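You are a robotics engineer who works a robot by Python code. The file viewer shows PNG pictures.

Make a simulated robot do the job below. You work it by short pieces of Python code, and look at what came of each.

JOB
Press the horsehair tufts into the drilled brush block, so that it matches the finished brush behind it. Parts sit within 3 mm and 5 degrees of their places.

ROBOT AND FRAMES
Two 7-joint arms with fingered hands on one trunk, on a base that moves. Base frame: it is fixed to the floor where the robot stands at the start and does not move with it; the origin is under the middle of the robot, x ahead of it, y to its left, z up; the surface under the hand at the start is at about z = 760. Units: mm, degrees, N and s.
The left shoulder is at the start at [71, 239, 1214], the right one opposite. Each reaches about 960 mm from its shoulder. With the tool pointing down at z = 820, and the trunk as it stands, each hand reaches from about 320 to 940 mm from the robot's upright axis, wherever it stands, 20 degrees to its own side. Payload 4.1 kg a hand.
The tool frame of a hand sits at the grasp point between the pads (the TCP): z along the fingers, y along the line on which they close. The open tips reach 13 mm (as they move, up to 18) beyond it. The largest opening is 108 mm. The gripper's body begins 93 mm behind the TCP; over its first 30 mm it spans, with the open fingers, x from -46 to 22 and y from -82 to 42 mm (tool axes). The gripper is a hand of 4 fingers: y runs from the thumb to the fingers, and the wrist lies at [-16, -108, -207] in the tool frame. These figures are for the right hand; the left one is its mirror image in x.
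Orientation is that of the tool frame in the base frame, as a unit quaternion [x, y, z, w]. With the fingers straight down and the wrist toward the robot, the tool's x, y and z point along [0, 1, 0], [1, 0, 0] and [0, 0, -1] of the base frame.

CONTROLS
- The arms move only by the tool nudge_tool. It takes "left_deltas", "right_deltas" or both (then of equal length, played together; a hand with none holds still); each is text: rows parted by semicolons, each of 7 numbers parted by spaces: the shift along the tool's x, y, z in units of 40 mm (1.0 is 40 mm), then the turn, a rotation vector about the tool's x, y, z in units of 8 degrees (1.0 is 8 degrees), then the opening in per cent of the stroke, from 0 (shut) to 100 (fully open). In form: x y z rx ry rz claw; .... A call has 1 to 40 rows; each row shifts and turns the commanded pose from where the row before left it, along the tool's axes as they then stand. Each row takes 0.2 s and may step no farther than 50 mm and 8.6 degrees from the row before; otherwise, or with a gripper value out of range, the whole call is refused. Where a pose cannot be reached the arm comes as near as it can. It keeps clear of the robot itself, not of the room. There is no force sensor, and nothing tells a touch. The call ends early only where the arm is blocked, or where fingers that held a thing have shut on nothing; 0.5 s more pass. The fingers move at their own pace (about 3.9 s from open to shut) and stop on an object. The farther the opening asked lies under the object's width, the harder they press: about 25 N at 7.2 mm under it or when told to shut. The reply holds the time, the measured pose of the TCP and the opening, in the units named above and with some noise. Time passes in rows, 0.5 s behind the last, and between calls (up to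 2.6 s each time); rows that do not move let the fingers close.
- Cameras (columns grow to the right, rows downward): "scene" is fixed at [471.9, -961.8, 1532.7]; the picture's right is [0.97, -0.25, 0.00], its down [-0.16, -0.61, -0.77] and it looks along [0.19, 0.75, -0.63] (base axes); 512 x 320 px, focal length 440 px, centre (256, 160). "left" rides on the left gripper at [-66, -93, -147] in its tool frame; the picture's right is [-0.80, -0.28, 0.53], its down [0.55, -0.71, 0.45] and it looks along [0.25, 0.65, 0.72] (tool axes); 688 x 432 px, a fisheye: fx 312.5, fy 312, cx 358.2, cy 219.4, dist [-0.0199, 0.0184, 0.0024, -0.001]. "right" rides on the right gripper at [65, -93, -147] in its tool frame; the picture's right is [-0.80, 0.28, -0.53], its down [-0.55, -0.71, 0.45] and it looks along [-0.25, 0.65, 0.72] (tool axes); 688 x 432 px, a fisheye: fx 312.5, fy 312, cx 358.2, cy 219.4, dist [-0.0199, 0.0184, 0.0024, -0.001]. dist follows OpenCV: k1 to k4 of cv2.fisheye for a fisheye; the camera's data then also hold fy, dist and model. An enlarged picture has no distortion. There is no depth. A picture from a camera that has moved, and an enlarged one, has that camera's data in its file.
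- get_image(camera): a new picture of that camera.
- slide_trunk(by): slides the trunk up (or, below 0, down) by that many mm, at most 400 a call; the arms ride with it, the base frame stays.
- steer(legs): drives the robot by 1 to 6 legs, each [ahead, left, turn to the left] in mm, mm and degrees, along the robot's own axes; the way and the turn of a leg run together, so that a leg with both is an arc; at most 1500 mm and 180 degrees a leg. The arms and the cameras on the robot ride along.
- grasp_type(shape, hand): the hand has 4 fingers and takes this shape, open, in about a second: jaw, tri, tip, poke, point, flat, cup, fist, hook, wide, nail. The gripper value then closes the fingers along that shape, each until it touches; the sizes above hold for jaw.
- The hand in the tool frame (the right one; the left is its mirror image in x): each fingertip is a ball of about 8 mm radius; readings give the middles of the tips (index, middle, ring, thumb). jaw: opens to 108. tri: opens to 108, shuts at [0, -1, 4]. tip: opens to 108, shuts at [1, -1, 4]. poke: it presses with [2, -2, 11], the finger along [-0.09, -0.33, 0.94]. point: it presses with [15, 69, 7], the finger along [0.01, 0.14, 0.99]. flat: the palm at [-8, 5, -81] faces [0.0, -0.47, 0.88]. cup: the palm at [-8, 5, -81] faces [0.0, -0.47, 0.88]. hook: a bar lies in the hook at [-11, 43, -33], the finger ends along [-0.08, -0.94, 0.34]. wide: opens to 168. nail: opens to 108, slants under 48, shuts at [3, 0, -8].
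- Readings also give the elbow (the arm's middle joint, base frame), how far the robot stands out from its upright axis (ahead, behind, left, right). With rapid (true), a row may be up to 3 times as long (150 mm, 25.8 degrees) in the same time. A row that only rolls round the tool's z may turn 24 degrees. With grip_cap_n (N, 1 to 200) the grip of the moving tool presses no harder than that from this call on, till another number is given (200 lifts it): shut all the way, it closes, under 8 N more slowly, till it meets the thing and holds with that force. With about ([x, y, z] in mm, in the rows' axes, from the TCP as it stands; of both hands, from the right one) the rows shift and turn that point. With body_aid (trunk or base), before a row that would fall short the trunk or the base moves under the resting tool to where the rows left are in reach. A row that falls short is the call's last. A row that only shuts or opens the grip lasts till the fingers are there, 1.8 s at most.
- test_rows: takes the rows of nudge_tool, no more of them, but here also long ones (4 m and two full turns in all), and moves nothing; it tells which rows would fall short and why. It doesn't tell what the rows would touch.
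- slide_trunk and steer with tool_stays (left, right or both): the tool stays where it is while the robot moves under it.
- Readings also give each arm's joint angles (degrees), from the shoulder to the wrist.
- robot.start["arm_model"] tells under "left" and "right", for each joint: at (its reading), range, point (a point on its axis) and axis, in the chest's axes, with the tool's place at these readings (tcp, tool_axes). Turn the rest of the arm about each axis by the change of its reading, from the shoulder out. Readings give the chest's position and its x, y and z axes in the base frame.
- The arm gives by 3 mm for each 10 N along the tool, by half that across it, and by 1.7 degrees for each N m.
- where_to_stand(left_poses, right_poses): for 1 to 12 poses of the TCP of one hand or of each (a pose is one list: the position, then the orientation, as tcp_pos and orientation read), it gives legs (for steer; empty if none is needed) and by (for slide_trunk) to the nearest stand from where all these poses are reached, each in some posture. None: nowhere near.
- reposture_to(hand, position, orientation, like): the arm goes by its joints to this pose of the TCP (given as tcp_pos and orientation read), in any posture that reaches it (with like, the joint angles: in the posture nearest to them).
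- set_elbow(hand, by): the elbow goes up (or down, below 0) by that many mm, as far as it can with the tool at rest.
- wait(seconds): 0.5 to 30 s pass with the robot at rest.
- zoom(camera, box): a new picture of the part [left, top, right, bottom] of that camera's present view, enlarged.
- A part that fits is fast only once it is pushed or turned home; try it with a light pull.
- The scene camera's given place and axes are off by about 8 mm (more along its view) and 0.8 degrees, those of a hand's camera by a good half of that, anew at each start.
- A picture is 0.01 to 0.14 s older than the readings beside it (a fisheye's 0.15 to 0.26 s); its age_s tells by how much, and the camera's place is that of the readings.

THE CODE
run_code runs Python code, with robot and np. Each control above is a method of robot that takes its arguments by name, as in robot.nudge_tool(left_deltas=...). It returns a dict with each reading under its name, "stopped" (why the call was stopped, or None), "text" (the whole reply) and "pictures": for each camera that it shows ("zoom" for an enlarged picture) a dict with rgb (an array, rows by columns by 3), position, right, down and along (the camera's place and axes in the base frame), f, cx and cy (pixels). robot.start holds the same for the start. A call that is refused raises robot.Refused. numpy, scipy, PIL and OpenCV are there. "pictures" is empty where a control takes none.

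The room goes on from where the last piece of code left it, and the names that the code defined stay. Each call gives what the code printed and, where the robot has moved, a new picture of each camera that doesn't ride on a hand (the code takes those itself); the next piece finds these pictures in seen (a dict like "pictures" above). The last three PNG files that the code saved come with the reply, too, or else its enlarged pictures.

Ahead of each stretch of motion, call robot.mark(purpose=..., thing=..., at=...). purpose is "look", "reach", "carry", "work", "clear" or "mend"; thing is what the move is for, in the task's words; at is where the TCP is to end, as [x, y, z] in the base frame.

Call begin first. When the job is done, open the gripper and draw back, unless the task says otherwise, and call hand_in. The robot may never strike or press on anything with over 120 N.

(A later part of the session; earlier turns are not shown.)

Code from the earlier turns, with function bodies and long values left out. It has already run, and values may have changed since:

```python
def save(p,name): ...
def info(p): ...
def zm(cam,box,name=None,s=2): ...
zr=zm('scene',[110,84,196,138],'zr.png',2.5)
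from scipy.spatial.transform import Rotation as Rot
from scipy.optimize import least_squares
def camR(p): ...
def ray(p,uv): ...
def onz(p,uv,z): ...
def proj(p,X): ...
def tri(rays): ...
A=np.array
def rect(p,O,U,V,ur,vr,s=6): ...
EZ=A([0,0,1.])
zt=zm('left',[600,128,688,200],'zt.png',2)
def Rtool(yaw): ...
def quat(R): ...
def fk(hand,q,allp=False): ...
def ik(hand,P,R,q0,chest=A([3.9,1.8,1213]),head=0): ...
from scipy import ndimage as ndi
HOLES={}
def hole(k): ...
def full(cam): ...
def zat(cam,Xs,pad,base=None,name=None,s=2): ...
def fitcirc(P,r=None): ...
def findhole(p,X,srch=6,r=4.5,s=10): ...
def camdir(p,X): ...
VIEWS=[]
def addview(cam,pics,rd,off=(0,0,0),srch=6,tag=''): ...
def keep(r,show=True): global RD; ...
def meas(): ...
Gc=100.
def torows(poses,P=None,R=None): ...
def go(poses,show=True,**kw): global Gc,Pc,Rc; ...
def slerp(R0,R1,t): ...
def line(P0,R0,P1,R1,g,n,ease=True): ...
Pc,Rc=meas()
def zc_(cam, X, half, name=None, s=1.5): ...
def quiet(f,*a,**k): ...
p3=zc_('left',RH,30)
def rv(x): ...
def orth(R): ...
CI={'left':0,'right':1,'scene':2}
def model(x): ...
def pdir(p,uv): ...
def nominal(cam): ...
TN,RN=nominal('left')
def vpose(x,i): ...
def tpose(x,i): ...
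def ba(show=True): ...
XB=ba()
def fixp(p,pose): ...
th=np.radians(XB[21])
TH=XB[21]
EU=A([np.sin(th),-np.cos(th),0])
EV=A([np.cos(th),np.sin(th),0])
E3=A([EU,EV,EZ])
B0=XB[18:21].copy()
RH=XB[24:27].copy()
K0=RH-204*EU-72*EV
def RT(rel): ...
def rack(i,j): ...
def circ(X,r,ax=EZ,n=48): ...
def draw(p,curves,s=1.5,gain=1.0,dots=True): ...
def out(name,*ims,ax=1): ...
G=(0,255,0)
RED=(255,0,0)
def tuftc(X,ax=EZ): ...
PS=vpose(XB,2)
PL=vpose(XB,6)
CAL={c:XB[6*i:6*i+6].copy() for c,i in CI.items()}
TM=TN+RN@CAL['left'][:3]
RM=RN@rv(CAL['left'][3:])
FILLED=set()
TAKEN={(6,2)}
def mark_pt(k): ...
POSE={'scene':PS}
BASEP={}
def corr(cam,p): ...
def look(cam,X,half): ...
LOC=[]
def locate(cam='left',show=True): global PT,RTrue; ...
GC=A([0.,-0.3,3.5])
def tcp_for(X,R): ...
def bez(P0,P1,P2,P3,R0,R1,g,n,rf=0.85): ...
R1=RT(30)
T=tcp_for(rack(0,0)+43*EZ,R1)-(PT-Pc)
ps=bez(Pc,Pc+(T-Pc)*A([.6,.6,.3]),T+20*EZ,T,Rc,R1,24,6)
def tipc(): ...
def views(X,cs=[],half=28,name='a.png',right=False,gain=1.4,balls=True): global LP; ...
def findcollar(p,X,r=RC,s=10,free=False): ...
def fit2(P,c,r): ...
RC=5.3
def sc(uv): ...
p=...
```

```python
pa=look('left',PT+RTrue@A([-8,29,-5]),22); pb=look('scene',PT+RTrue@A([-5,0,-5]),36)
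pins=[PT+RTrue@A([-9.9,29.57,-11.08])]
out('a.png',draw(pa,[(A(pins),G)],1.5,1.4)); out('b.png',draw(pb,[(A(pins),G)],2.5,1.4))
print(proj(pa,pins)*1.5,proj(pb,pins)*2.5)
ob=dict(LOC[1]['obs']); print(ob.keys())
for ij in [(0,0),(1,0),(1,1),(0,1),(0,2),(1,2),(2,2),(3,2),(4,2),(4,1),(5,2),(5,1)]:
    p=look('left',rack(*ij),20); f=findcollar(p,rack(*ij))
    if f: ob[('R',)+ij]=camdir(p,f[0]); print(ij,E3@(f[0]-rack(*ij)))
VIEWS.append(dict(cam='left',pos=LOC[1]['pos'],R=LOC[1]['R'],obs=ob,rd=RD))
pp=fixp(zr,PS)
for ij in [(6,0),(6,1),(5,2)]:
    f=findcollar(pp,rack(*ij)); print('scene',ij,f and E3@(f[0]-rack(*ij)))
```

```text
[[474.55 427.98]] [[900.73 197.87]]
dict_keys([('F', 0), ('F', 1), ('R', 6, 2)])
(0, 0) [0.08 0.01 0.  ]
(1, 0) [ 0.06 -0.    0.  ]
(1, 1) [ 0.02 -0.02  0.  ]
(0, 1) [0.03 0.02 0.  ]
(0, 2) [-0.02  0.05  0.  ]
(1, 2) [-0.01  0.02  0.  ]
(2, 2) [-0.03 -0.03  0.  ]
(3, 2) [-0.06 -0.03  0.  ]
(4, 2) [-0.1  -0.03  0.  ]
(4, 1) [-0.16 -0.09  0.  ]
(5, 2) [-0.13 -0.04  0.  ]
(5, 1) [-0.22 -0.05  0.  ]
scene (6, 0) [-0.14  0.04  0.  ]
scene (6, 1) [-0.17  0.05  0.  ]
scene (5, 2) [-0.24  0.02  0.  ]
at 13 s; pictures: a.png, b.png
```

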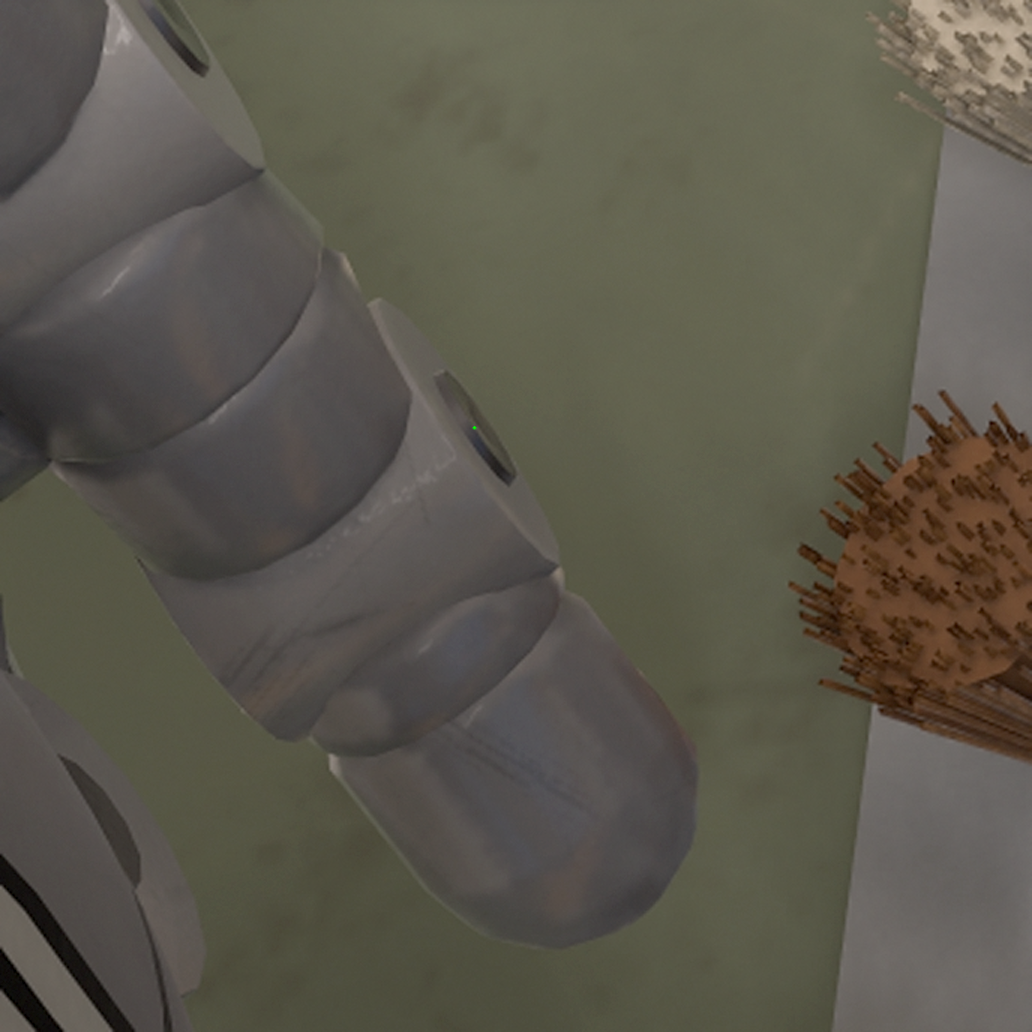

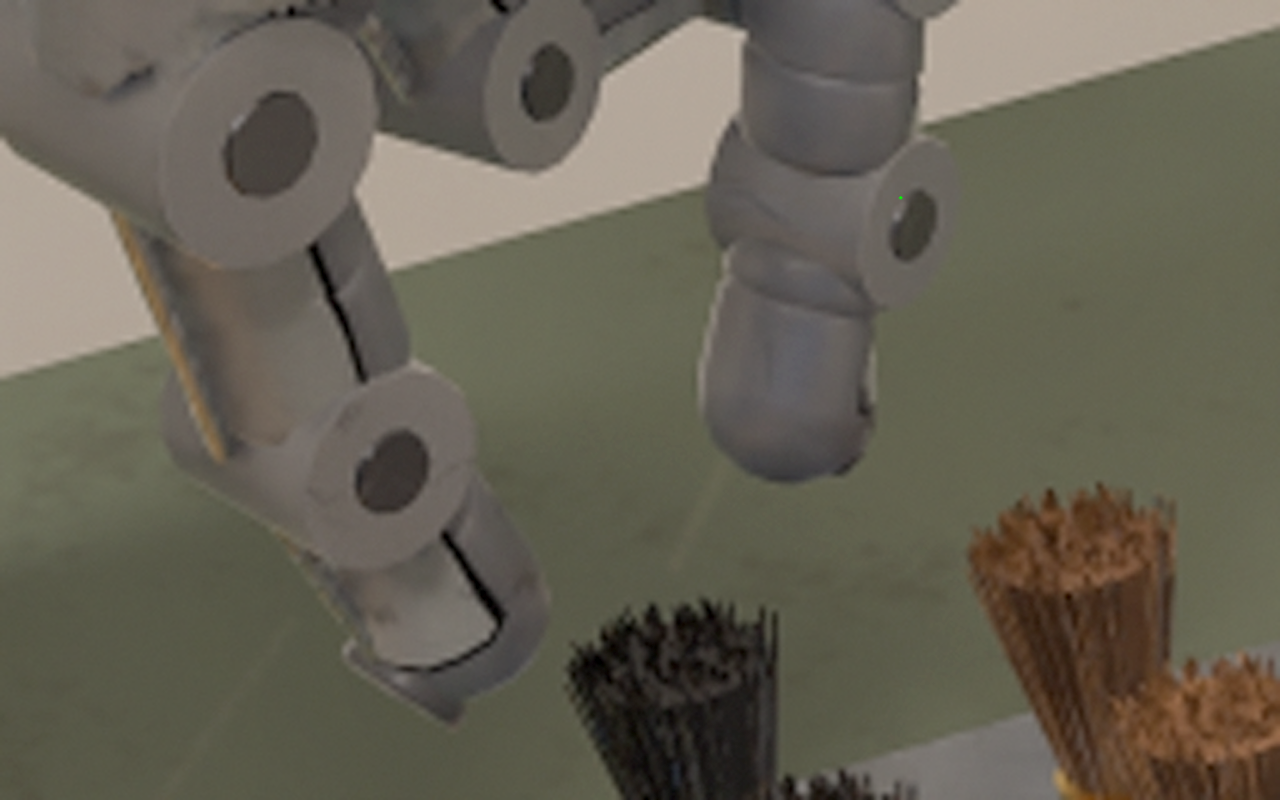

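```python
def locate(cam='left',show=True,nz=6):
    global PT,RTrue
    base=full(cam); BASEP[cam]=base; p0,R0_=corr(cam,base); POSE[cam]=(p0,R0_)
    keys=[k for k in HOLES if k not in FILLED]+[('R',i,j) for i in range(7) for j in range(3) if (i,j) not in TOUCHED-TAKEN]
    fb=fixp(base,POSE[cam]); obs={}; tried=set()
    def inview(k):
        q=proj(fb,mark_pt(k))[0]; return (375 if cam=='left' else 10)<q[0]<678 and 10<q[1]<424 and np.hypot(q[0]-358,q[1]-219)<(325 if cam=='left' else 335)
    todo=[k for k in keys if inview(k)]; n=0
    while todo and n<nz:
        Xs=A([mark_pt(k) for k in todo]); D=np.linalg.norm(Xs[:,None]-Xs[None],axis=2); i=(D<51).sum(1).argmax()
        c=Xs[D[i]<51].mean(0); tried.add(todo[i]); n+=1
        p=look(cam,c,48)
        if p is not None and p['f']>400:
            for k in keys:
                if k in obs: continue
                q=proj(p,circ(mark_pt(k),8,n=9))
                if q.min()<0 or q.max()>688: continue
                tried.add(k); r0=4.85 if k[0]=='R' else 4.5
                if k[0]=='R' and k[1:] not in TAKEN:
                    f=findcollar(p,mark_pt(k))
                    if f and f[2]<0.09: obs[k]=camdir(p,f[0])
                    continue
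                f=findhole(p,mark_pt(k),4.5,r0)
                if f and abs(f[1]-r0)<0.25 and f[2]<0.12: obs[k]=camdir(p,f[0])
        todo=[k for k in todo if k not in tried]
    Xs=A([mark_pt(k) for k in obs]); d=A(list(obs.values()))
    def f(x):
        r=[x[:3]/1.5,x[3:]/0.08]
        if len(obs):
            c=(Xs-p0-x[:3])@(rv(x[3:])@R0_); r.append(((c-d*np.linalg.norm(c,axis=1)[:,None])/0.06).ravel())
        return np.concatenate(r)
    s=least_squares(f,np.zeros(6),loss='soft_l1',f_scale=2); x=s.x
    POSE[cam]=(p0+x[:3],rv(x[3:])@R0_)
    LOC.append(dict(cam=cam,pos=A(base['position']),R=camR(base),obs=obs,rd=RD,x=x,Pc=Pc.copy(),Rc=Rc.copy(),pose=POSE[cam]))
    if cam=='left':
        RTrue=POSE[cam][1]@RM.T; PT=POSE[cam][0]-RTrue@TM
        if show: print('locate n',len(obs),'rms %.2f'%(np.sqrt(np.mean(s.fun[6:]**2)) if obs else 0),'dx',x,'| true-cmd uvz',E3@(PT-Pc),E3@np.degrees(Rot.from_matrix(RTrue@Rc.T).as_rotvec()),'true-meas',E3@(PT-meas()[0]))
    elif show: print(cam,len(obs),x)
TOUCHED=set()
locate()
keep(robot.wait(seconds=0.5)); locate()
pa2=look('left',PT+RTrue@A([-8,29,-5]),22); pb2=look('scene',PT+RTrue@A([-5,0,-5]),36)
pins=[PT+RTrue@A([-9.9,29.57,-11.08])]
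out('b.png',draw(pb2,[(A(pins),G)],2.5,1.4))
print(proj(pa2,pins)*1.5,proj(pb2,pins)*2.5)
print('pinch-tuft',E3@(np.mean(tipc(),0)-rack(0,0)))
views(rack(0,0)+30*EZ,tuftc(rack(0,0)))
```

```text
locate n 20 rms 0.40 dx [ 0.79 -0.04  2.5  -0.04  0.04 -0.03] | true-cmd uvz [-0.43 -1.64  2.73] [-0.06  0.17 -0.12] true-meas [-0.61  0.6   2.95]
t 13.2 stop None P [388.9 317.9 818.2] yaw 29.49 tilt [-0.07  0.15] w 25.4
   tips [[0.0, 20.8, 5.0], [9.2, -4.1, -51.8], [27.2, -6.6, -60.5], [1.0, -21.1, 3.0]] q [5.5, 25.5, 3.9, 103.3, -2.0, -84.3, 47.9] chest [-148.7, -205.1, 1259.3]
locate n 21 rms 0.53 dx [ 0.84 -0.49  0.24  0.03  0.02  0.04] | true-cmd uvz [ 0.05 -1.72  0.69] [ 0.03  0.25 -0.09] true-meas [-0.38  0.39  0.81]
[[474.55 427.98]] [[900.09 195.77]]
pinch-tuft [-0.58 -1.93 42.88]
at 13 s; pictures: scene, b.png, a.png
```

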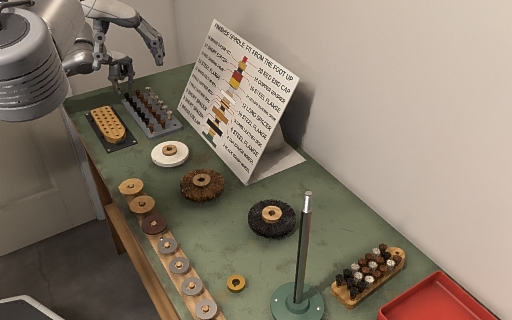

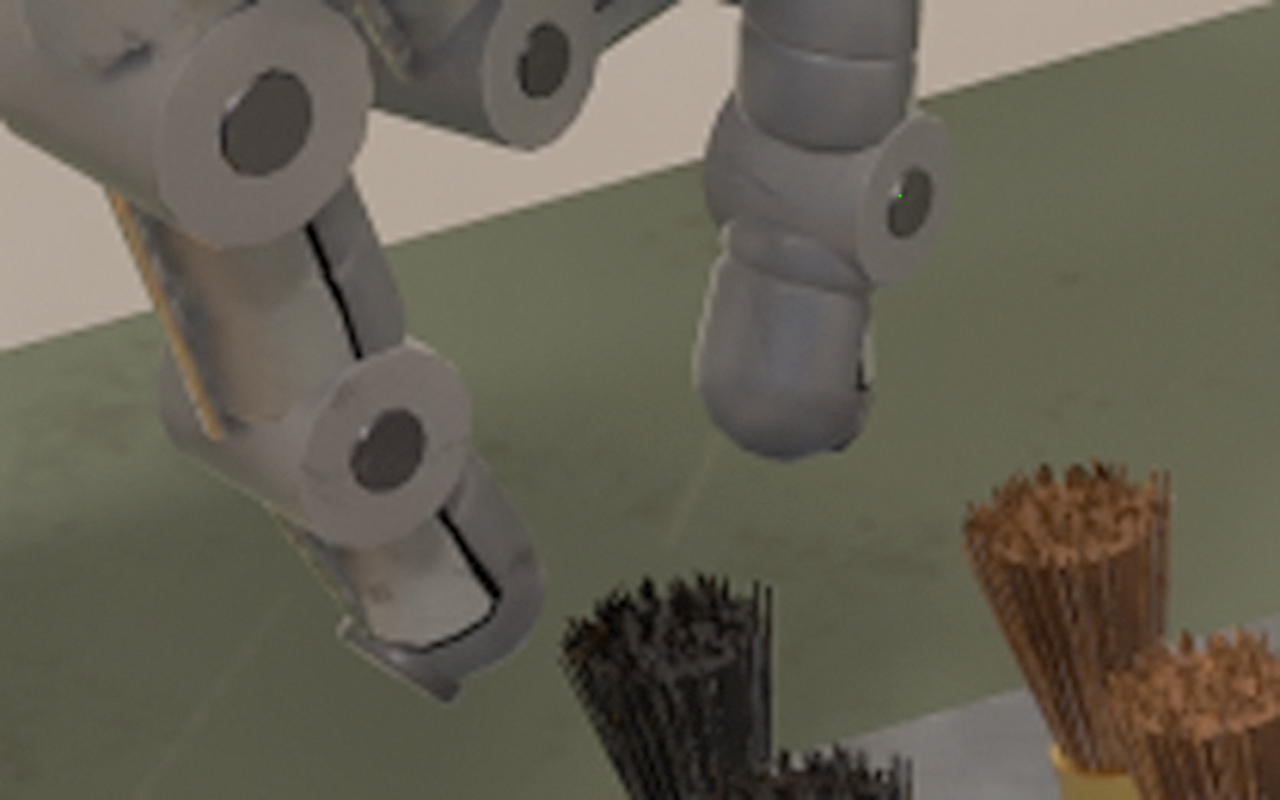

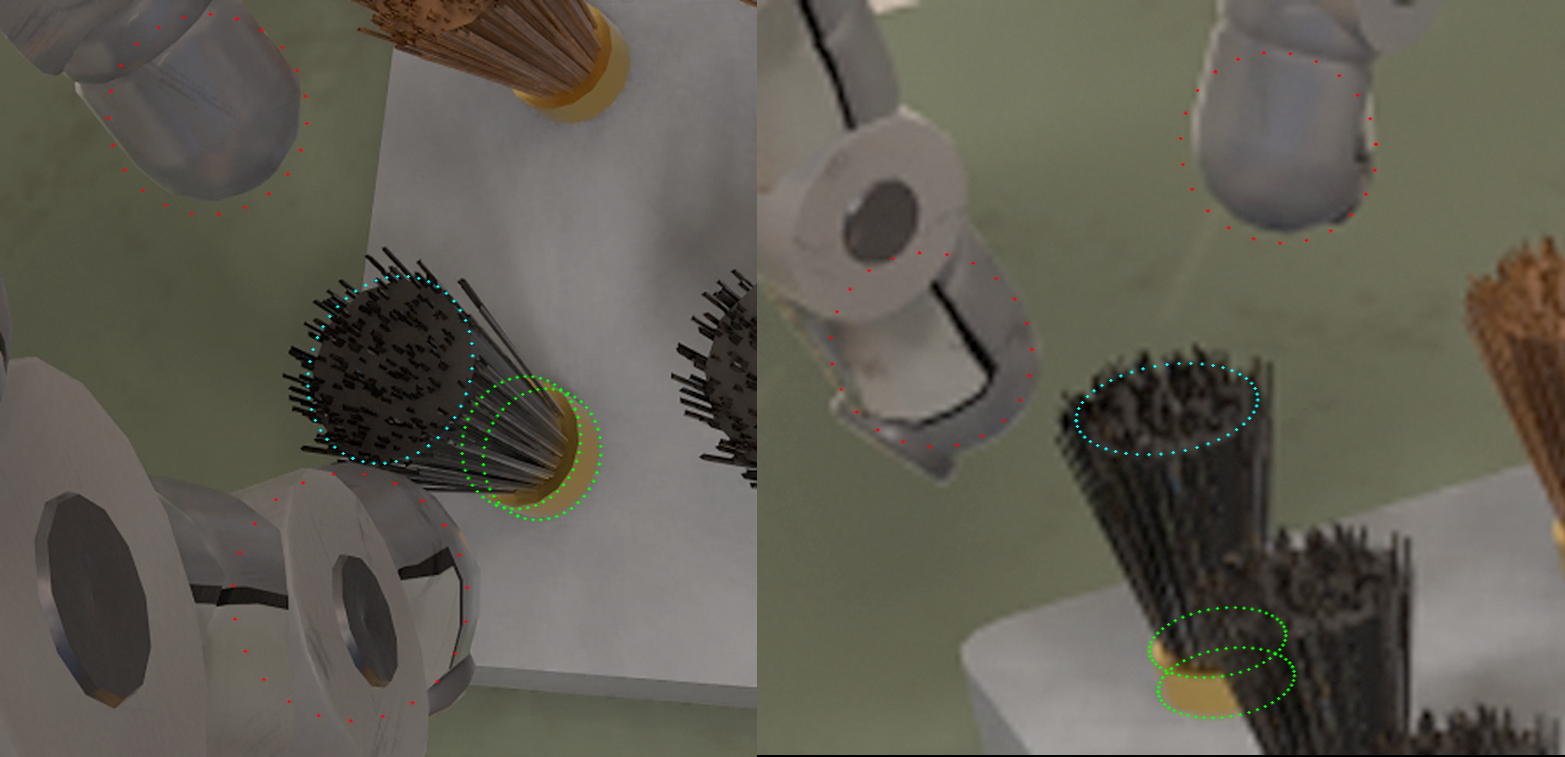

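```python
for s_,l_ in [([881,221],[367,621]),([1283,145],[210,108]),([940,357],[354,592])]:
    X,e=tri([ray(LP['scene'],sc(s_)),ray(LP['left'],A(l_)/1.1)]); print(RTrue.T@(X-PT),A(e),E3@(X-rack(0,0)))
X,e=tri([ray(pb2,A([910,203])/2.5),ray(pa2,A([479,425])/1.5)]); print(RTrue.T@(X-PT),A(e))
VIEWS[7]=dict(cam='left',pos=LOC[-1]['pos'],R=LOC[-1]['R'],obs=LOC[-1]['obs'],rd=RD)
for i in (4,5,6): VIEWS[i]['loose']=4
TIPOBS=[(2,7,A([0,20.8,4.7]),pdir(LP['scene'],sc([1283,145])),.4),(2,7,A([1,-21.1,3]),pdir(LP['scene'],sc([940,357])),.6),
        (7,7,A([0,20.8,4.7]),pdir(LP['left'],A([210,108])/1.1),.4),(7,7,A([1,-21.1,3]),pdir(LP['left'],A([354,592])/1.1),.8)]
def ba(show=True):
    x0=np.r_[XB[:33],np.zeros(6*len(VIEWS))]
    def f(x):
        pt=model(x); res=[x[:18]/np.r_[3,3,7,.4,.4,.4,3,3,7,.4,.4,.4,6,6,14,.6,.6,.6],[(x[22]-21)/.005,(x[23]-18.5)/.01,(x[27]-x[21])/.02,(x[28]-34)/.01,(x[29]-36)/.01,x[30]/1,x[31]/1,x[32]/.1]]
        for i,V in enumerate(VIEWS):
            p,R=vpose(x,i); res.append(x[33+6*i:][:6]/np.r_[.5,.5,.5,.05,.05,.05]/V.get('loose',1))
            if not V['obs']: continue
            c=(A([pt(k) for k in V['obs']])-p)@R; d=A(list(V['obs'].values()))
            res.append(((c-d*np.linalg.norm(c,axis=1)[:,None])/0.03).ravel())
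        for i,j,t,d,sg in TIPOBS:
            p,R=vpose(x,i); P,Rt=tpose(x,j); c=(P+Rt@t-p)@R; res.append((c-d*np.linalg.norm(c))/sg)
        return np.concatenate(res)
    s=least_squares(f,x0,loss='soft_l1',f_scale=2); sd=np.sqrt(np.diag(np.linalg.inv(s.jac.T@s.jac)))
    x=s.x
    if show:
        for n,i in CI.items(): print(n,x[6*i:6*i+6],sd[6*i:6*i+6])
        print(x[18:33]);print(sd[18:33]); print(x[33:].reshape(-1,6)); print('rms',np.sqrt(np.mean(s.fun**2)),s.fun[-3*len(TIPOBS):])
    return x
XB=ba()
def adopt():
    global th,TH,EU,EV,E3,B0,RH,K0,PS,CAL,TM,RM
    th=np.radians(XB[21]); TH=XB[21]; EU=A([np.sin(th),-np.cos(th),0]); EV=A([np.cos(th),np.sin(th),0]); E3=A([EU,EV,EZ])
    B0=XB[18:21].copy(); RH=XB[24:27].copy(); K0=RH-204*EU-72*EV; PS=vpose(XB,2); POSE['scene']=PS
    CAL={c:XB[6*i:6*i+6].copy() for c,i in CI.items()}; TM=TN+RN@CAL['left'][:3]; RM=RN@rv(CAL['left'][3:])
adopt(); locate(); print(E3@(K0-B0))
print('pinch-tuft',E3@(np.mean(tipc(),0)-rack(0,0)))
views(rack(0,0)+30*EZ,tuftc(rack(0,0)))
```

```text
[ -8.75 -32.35 -17.72] [0. 0.] [ 23.59 -25.24  64.49]
[-0.51 20.89  4.62] [0.02 0.02] [-10.2   16.8   42.32]
[  1.01 -20.51   4.  ] [0.12 0.12] [  9.13 -19.84  42.83]
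[-9.58 30.86 -9.64] [0.01 0.01]
left [-0.96 -0.08  9.94  0.21 -0.48  0.25] [0.4  0.43 0.91 0.1  0.08 0.13]
right [ 2.11 -0.55  6.95  0.01  0.15  0.33] [0.92 0.98 1.03 0.11 0.1  0.14]
scene [ 5.17  8.76 12.84  0.2   0.12  0.27] [3.79 1.1  1.47 0.05 0.14 0.12]
[307.04 267.36 784.51  17.58  21.    18.5  519.67 145.89 772.47  17.58  33.99  36.     0.3    0.71   0.  ]
[0.56 0.87 0.73 0.17 0.   0.01 0.76 0.87 0.73 0.17 0.01 0.01 0.7  0.61 0.05]
[[-0.07 -0.07  0.24 -0.01  0.01  0.03]
 [ 0.13  0.01 -0.09 -0.   -0.    0.  ]
 [ 0.03 -0.03 -0.05  0.    0.   -0.  ]
 [ 0.02  0.23 -0.26 -0.04  0.   -0.04]
 [-2.81 -1.26  0.54  0.07 -0.08  0.  ]
 [-1.38 -0.87  1.86  0.03 -0.02 -0.09]
 [ 0.91  1.   -0.71  0.12 -0.19 -0.03]
 [ 0.07 -0.07  0.06  0.03  0.04  0.01]]
rms 0.4012948292782361 [ 0.48  0.59  0.24 -0.06 -0.55 -0.1  -0.35  0.21 -0.03 -0.19 -0.25  0.09]
locate n 21 rms 0.38 dx [ 0.02 -0.04  0.07  0.03  0.03  0.01] | true-cmd uvz [-0.62 -2.36  0.51] [ 0.01  0.26 -0.12] true-meas [-1.05 -0.25  0.63]
[-23.98  94.02 -12.04]
pinch-tuft [-0.89 -1.34 42.36]
at 13 s; pictures: a.png
```

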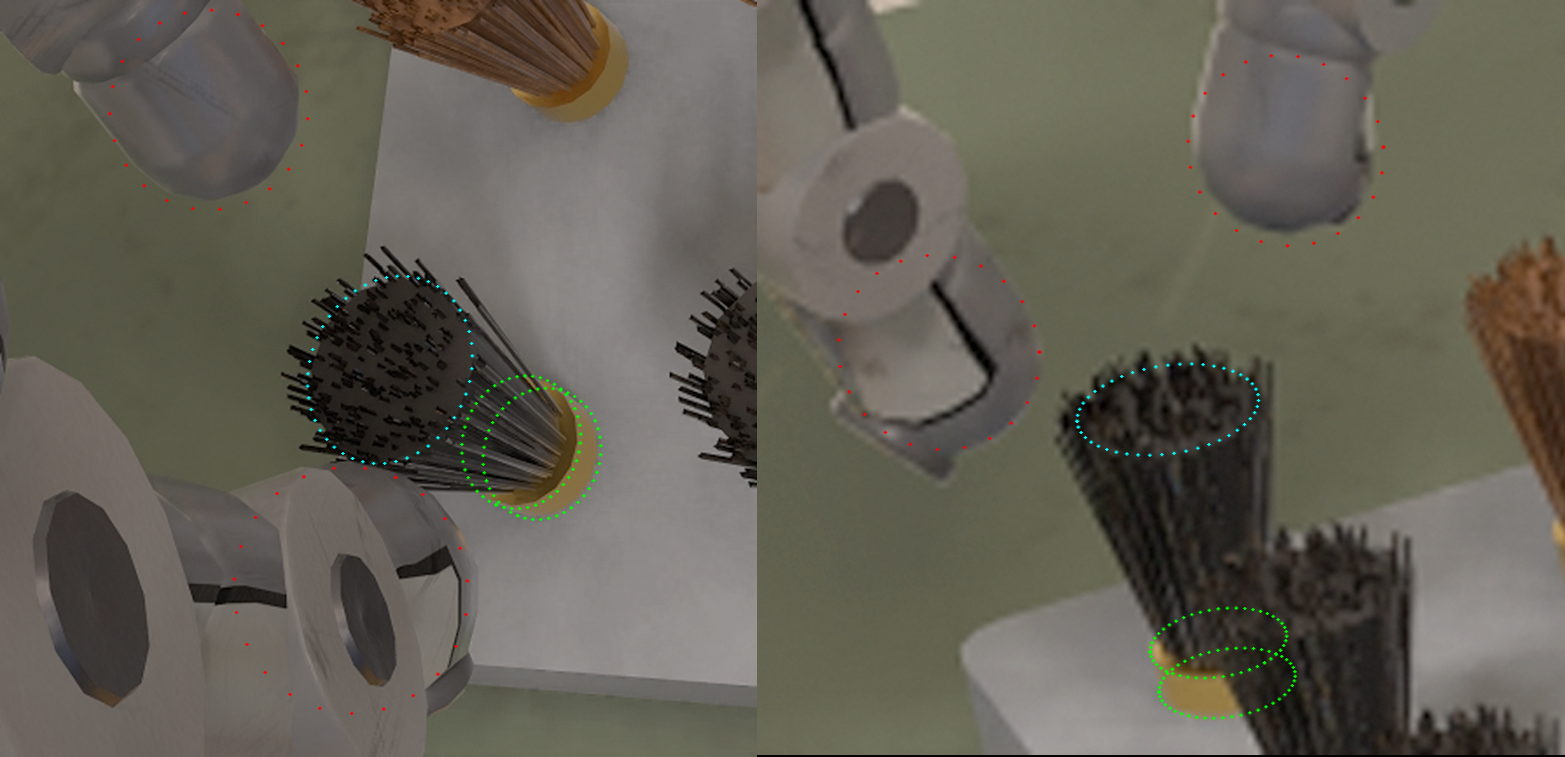

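```python
GC=A([-0.2,-0.5,3.8])
def hold(n=1,g=None,P=None,R=None): return [(Pc.copy() if P is None else P,Rc.copy() if R is None else R,Gc if g is None else g)]*n
T=tcp_for(rack(0,0)+22.5*EZ,Rc)-(PT-Pc)
go(line(Pc,Rc,T,Rc,24,4)+hold(1,24,T)); locate()
print('pinch-tuft',E3@(PT+RTrue@GC-rack(0,0)))
views(rack(0,0)+24*EZ,tuftc(rack(0,0)))
```

```text
t 14.3 stop None P [389.7 317.8 799.5] yaw 29.49 tilt [-0.28  0.23] w 25.4
   tips [[0.0, 20.8, 5.0], [9.2, -4.1, -51.8], [27.2, -6.6, -60.5], [1.0, -21.1, 3.0]] q [5.1, 24.7, 3.4, 100.6, -2.8, -81.2, 48.4] chest [-148.6, -205.2, 1259.3]
   meas-cmd [-2.35 -1.45  1.24] [ 0.23  0.28 -0.26]
locate n 15 rms 1.63 dx [ 0.36  0.93  3.57  0.04 -0.07  0.05] | true-cmd uvz [-1.08 -2.    3.3 ] [-0.03  0.19 -0.17] true-meas [-1.75  0.68  2.06]
pinch-tuft [-0.47  0.36 25.29]
at 14 s; pictures: scene, a.png
```

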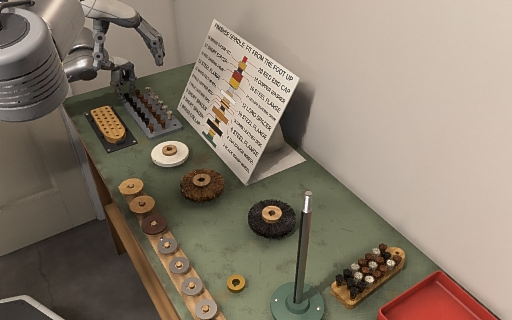

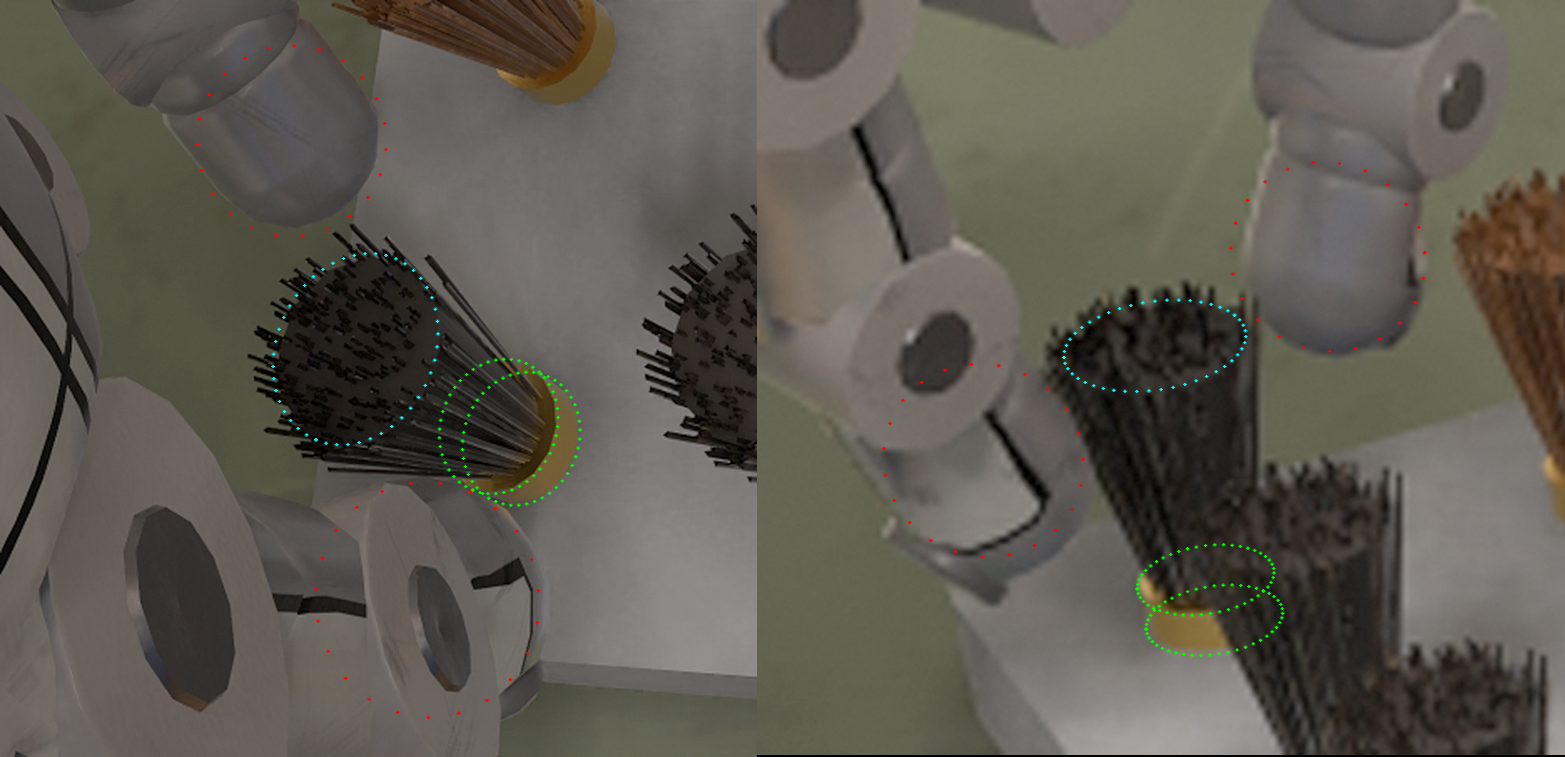

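```python
TOUCHED.add((0,0))
r=go(hold(1,0),grip_cap_n=14); print(r['text']); locate()
print('pinch-tuft',E3@(PT+RTrue@GC-rack(0,0)),[E3@(t-rack(0,0)) for t in tipc()])
views(rack(0,0)+18*EZ,tuftc(rack(0,0)))
```

```text
t 15.8 stop None P [389.7 318.  799.7] yaw 29.49 tilt [-0.07  0.15] w 10.2
   tips [[-0.3, 11.1, 4.9], [9.5, -4.4, -57.0], [26.3, -6.8, -65.2], [-0.2, -14.3, 3.0]] q [5.1, 24.8, 3.4, 100.6, -2.8, -81.2, 48.4] chest [-148.7, -205.2, 1259.3]
   meas-cmd [-2.35 -1.25  1.44] [ 0.15  0.07 -0.26]
clock: 15.8
left_tcp_pos: [389.7, 318.0, 799.7]
left_orientation: [0.364, 0.931, 0.001, -0.001]
left_width: 10.2
left_shape: tip
left_fingertips: [[-0.3, 11.1, 4.9], [9.5, -4.4, -57.0], [26.3, -6.8, -65.2], [-0.2, -14.3, 3.0]]
left_joint angles: [5.1, 24.8, 3.4, 100.6, -2.8, -81.2, 48.4]
left_elbow: [-16.4, 190.7, 915.9]
right_tcp_pos: [435.3, -91.0, 1106.9]
right_orientation: [0.706, 0.708, -0.001, 0.0]
right_width: 107.8
right_shape: jaw
right_fingertips: [[9.0, 60.7, 4.4], [-10.6, 62.3, 4.3], [-27.5, 61.4, -0.9], [-7.0, -60.9, 1.8]]
right_joint angles: [88.1, 21.5, -60.1, 91.1, -127.7, 97.9, -100.6]
right_elbow: [322.3, -438.6, 1283.8]
left joints allow a turn about the tool's z of: [240.0, -160.0]
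trunk travel left (down, up): [-766.0, 174.0]
robot x, y, heading: [-157.4, -209.9, 0.3]
stands out: [672.0, 289.0, 585.0, 316.0]
chest position: [-148.7, -205.2, 1259.3]
chest axes: [[1.0, 0.0016, -0.0038], [-0.0016, 1.0, -0.0017], [0.0038, 0.0017, 1.0]]
locate n 14 rms 0.29 dx [0.98 0.87 1.22 0.05 0.   0.07] | true-cmd uvz [-0.99 -1.67  1.21] [-0.04  0.22 -0.15] true-meas [-1.48  0.95 -0.23]
pinch-tuft [-0.39  0.69 23.2 ] [array([-6.08, 10.8 , 22.11]), array([  6.47, -11.28,  23.98])]
at 16 s; pictures: scene, a.png
```

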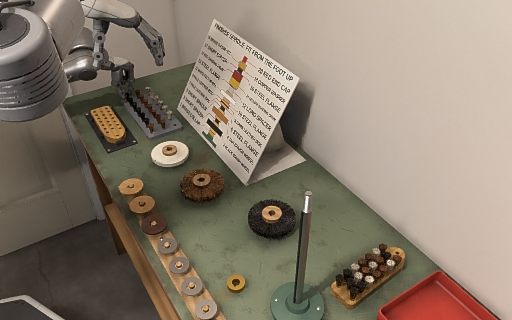

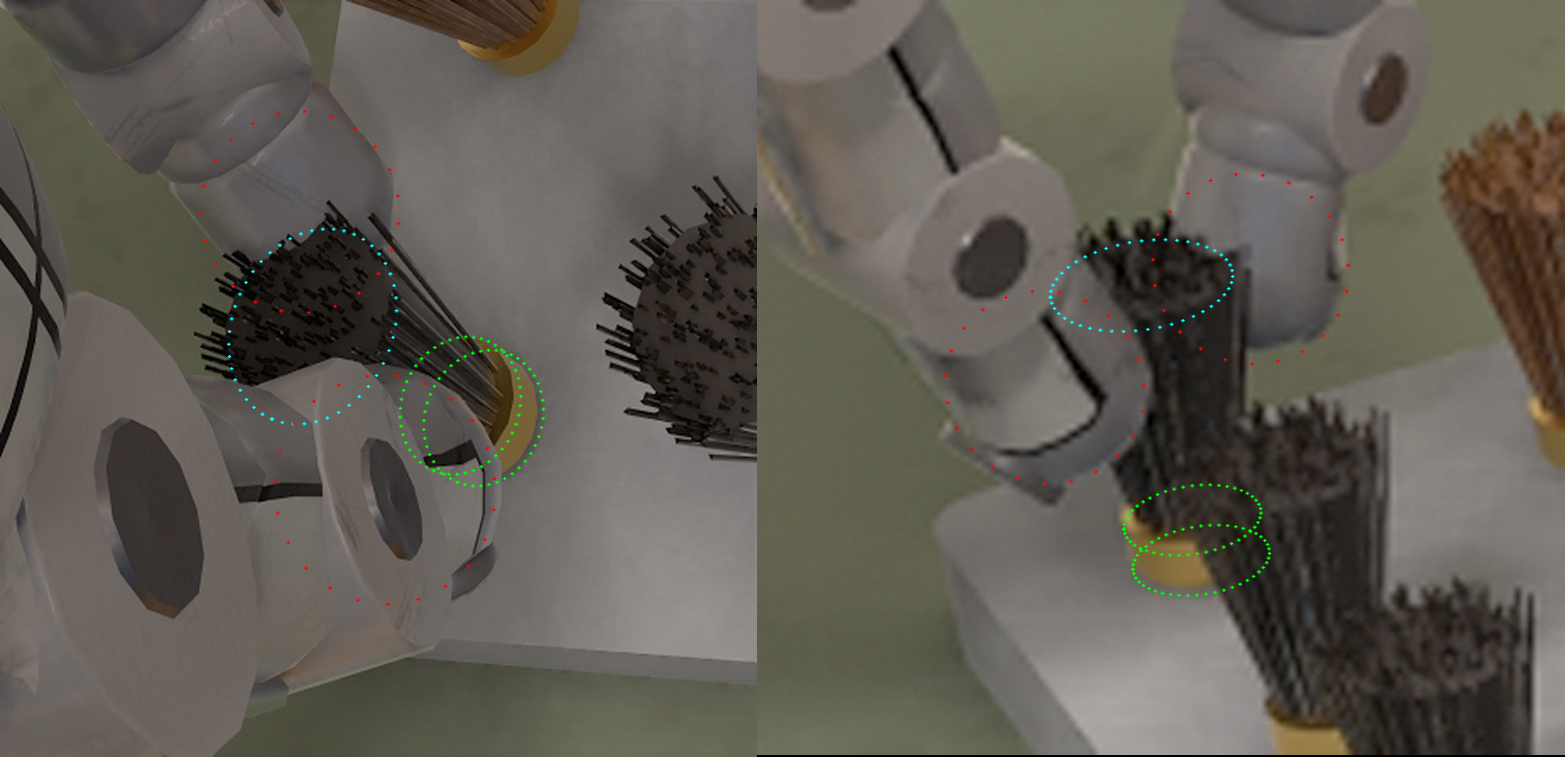

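```python
def settle(show=True):
    keep(robot.wait(seconds=0.5),show); locate(show=show)
k=('F',0)
OFF=PT-Pc
T=tcp_for(hole(k)+39*EZ,Rc)-OFF
robot.mark(purpose='carry',thing='black horsehair tuft',at=[float(x) for x in tcp_for(hole(k)+22*EZ,Rc)])
ps=[(Pc+d*EZ,Rc,0) for d in (4,11,19)]
P1=ps[-1][0]
ps+=bez(P1,P1+22*EZ,T+14*EZ,T,Rc,Rc,0,6)
go(ps); TAKEN.add((0,0)); settle()
Xb=PT+RTrue@GC-22.3*EZ
print('expected base',E3@(Xb-hole(k)))
locate('right')
views(Xb+4*EZ,tuftc(Xb)+[(circ(hole(k),4.5),(255,255,0))],right=True,half=24)
```

```text
t 18.1 stop None P [325.6 271.3 827.5] yaw 29.64 tilt [-0.08 -0.21] w 9.0
   tips [[-4.3, 10.5, 4.9], [10.1, -2.8, -63.1], [26.7, -4.5, -71.5], [-0.2, -14.3, 3.0]] q [-2.6, 21.8, 2.0, 117.1, -5.7, -90.0, 49.2] chest [-149.0, -205.2, 1259.4]
   meas-cmd [-1.15 -1.71  1.4 ] [-0.21  0.08 -0.11]
t 18.6 stop None P [325.6 271.3 827.7] yaw 29.64 tilt [-0.08 -0.21] w 9.3
   tips [[-4.3, 10.5, 4.9], [10.1, -2.8, -63.1], [26.7, -4.5, -71.5], [-0.2, -14.3, 3.0]] q [-2.6, 21.8, 2.0, 117.1, -5.7, -90.0, 49.1] chest [-149.8, -207.1, 1259.3]
locate n 33 rms 0.26 dx [-0.49  1.96  0.34 -0.02 -0.12 -0.04] | true-cmd uvz [-0.96 -1.9   1.22] [-0.05 -0.21 -0.09] true-meas [-2.25 -0.29 -0.39]
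expected base [ 0.04 -0.24 16.71]
right 34 [ 0.88  0.46 -0.34 -0.06  0.19 -0.11]
at 19 s; pictures: scene
```

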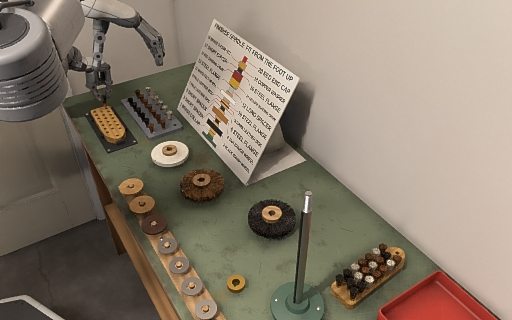

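View /workdir/runs/start0/a.png

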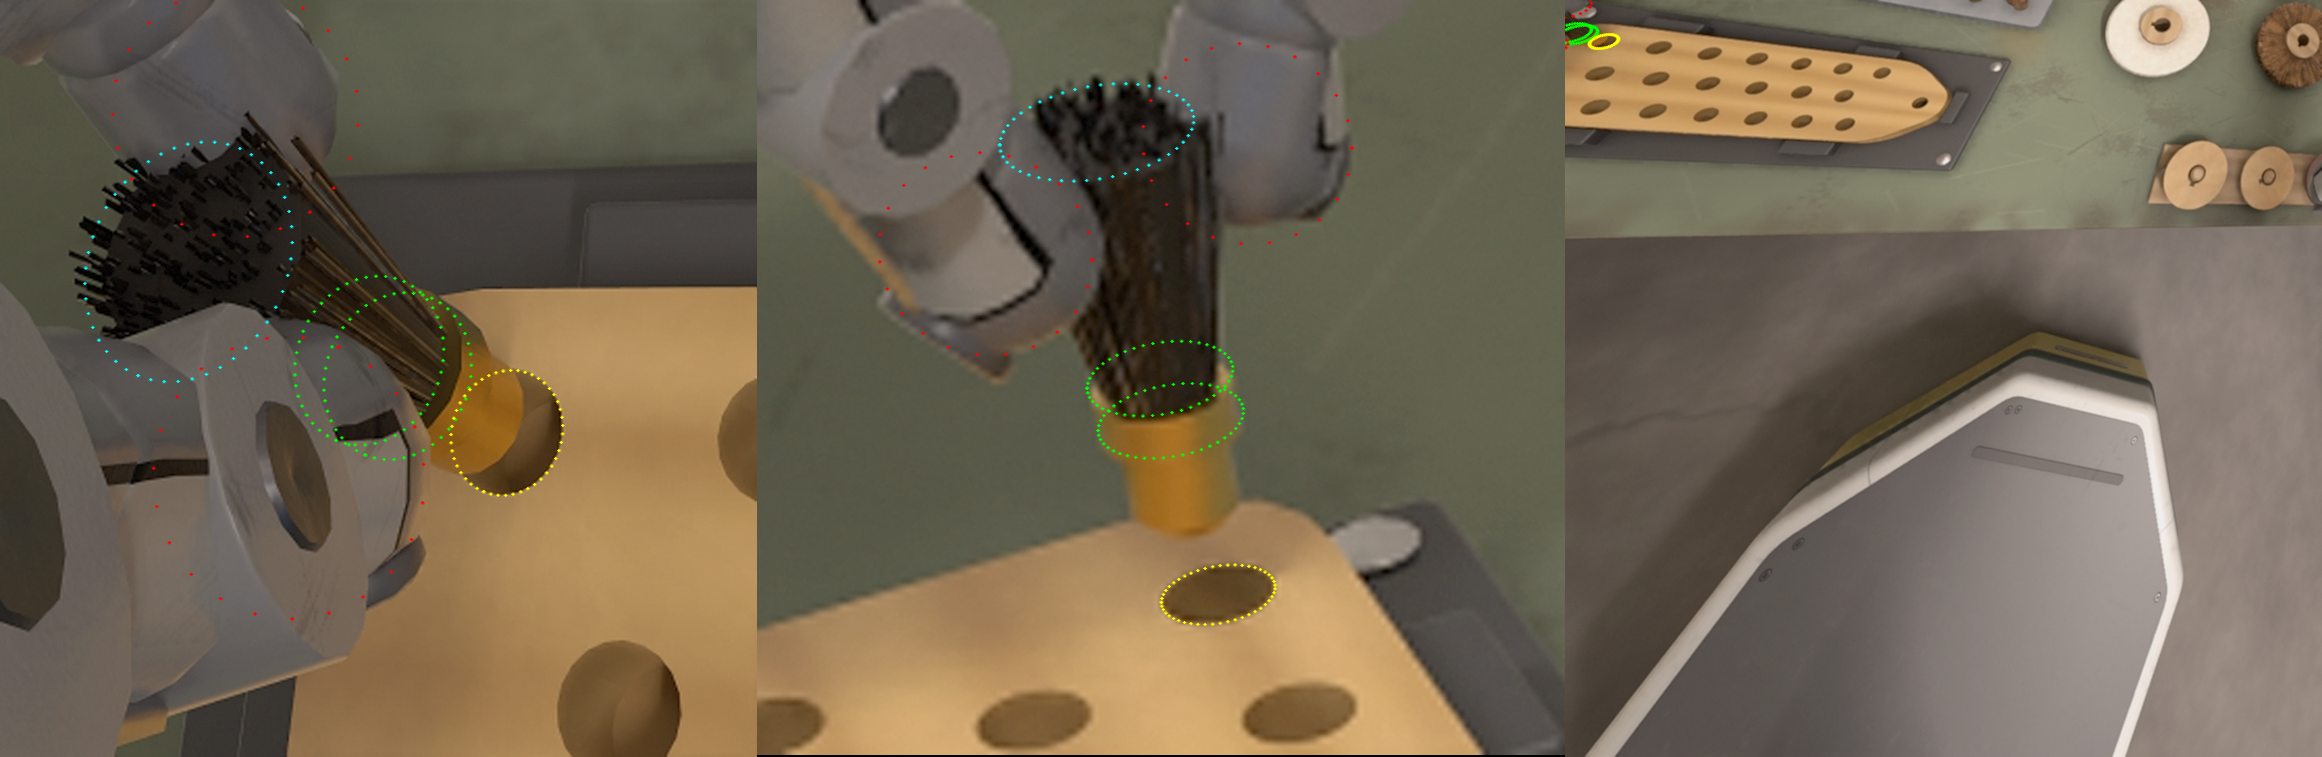

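```python
pl=look('left',Xb-3*EZ,12); ps_=look('scene',Xb-6*EZ,14); print(pl['f'],ps_['f'])
out('a.png',draw(pl,[],1.5,1.2)); out('b.png',draw(ps_,[],3,1.2))
q=proj(fixp(BASEP['right'],POSE['right']),Xb)[0]; print(q)
for box in ([12,235,42,265],[14,240,34,260],[13,242,29,258]):
    pr=fixp(zm('right',box),POSE['right']); print(pr['f'],proj(pr,Xb))
out('c.png',draw(pr,[],1.2,1.2))
```

```text
2566.5 7033.5
[  4.66 258.32]
1707.2 [[-181.49  447.98]]
2495.9 [[-352.43  499.97]]
2566.5 [[-277.41  501.49]]
at 19 s; pictures: a.png, b.png, c.png
```

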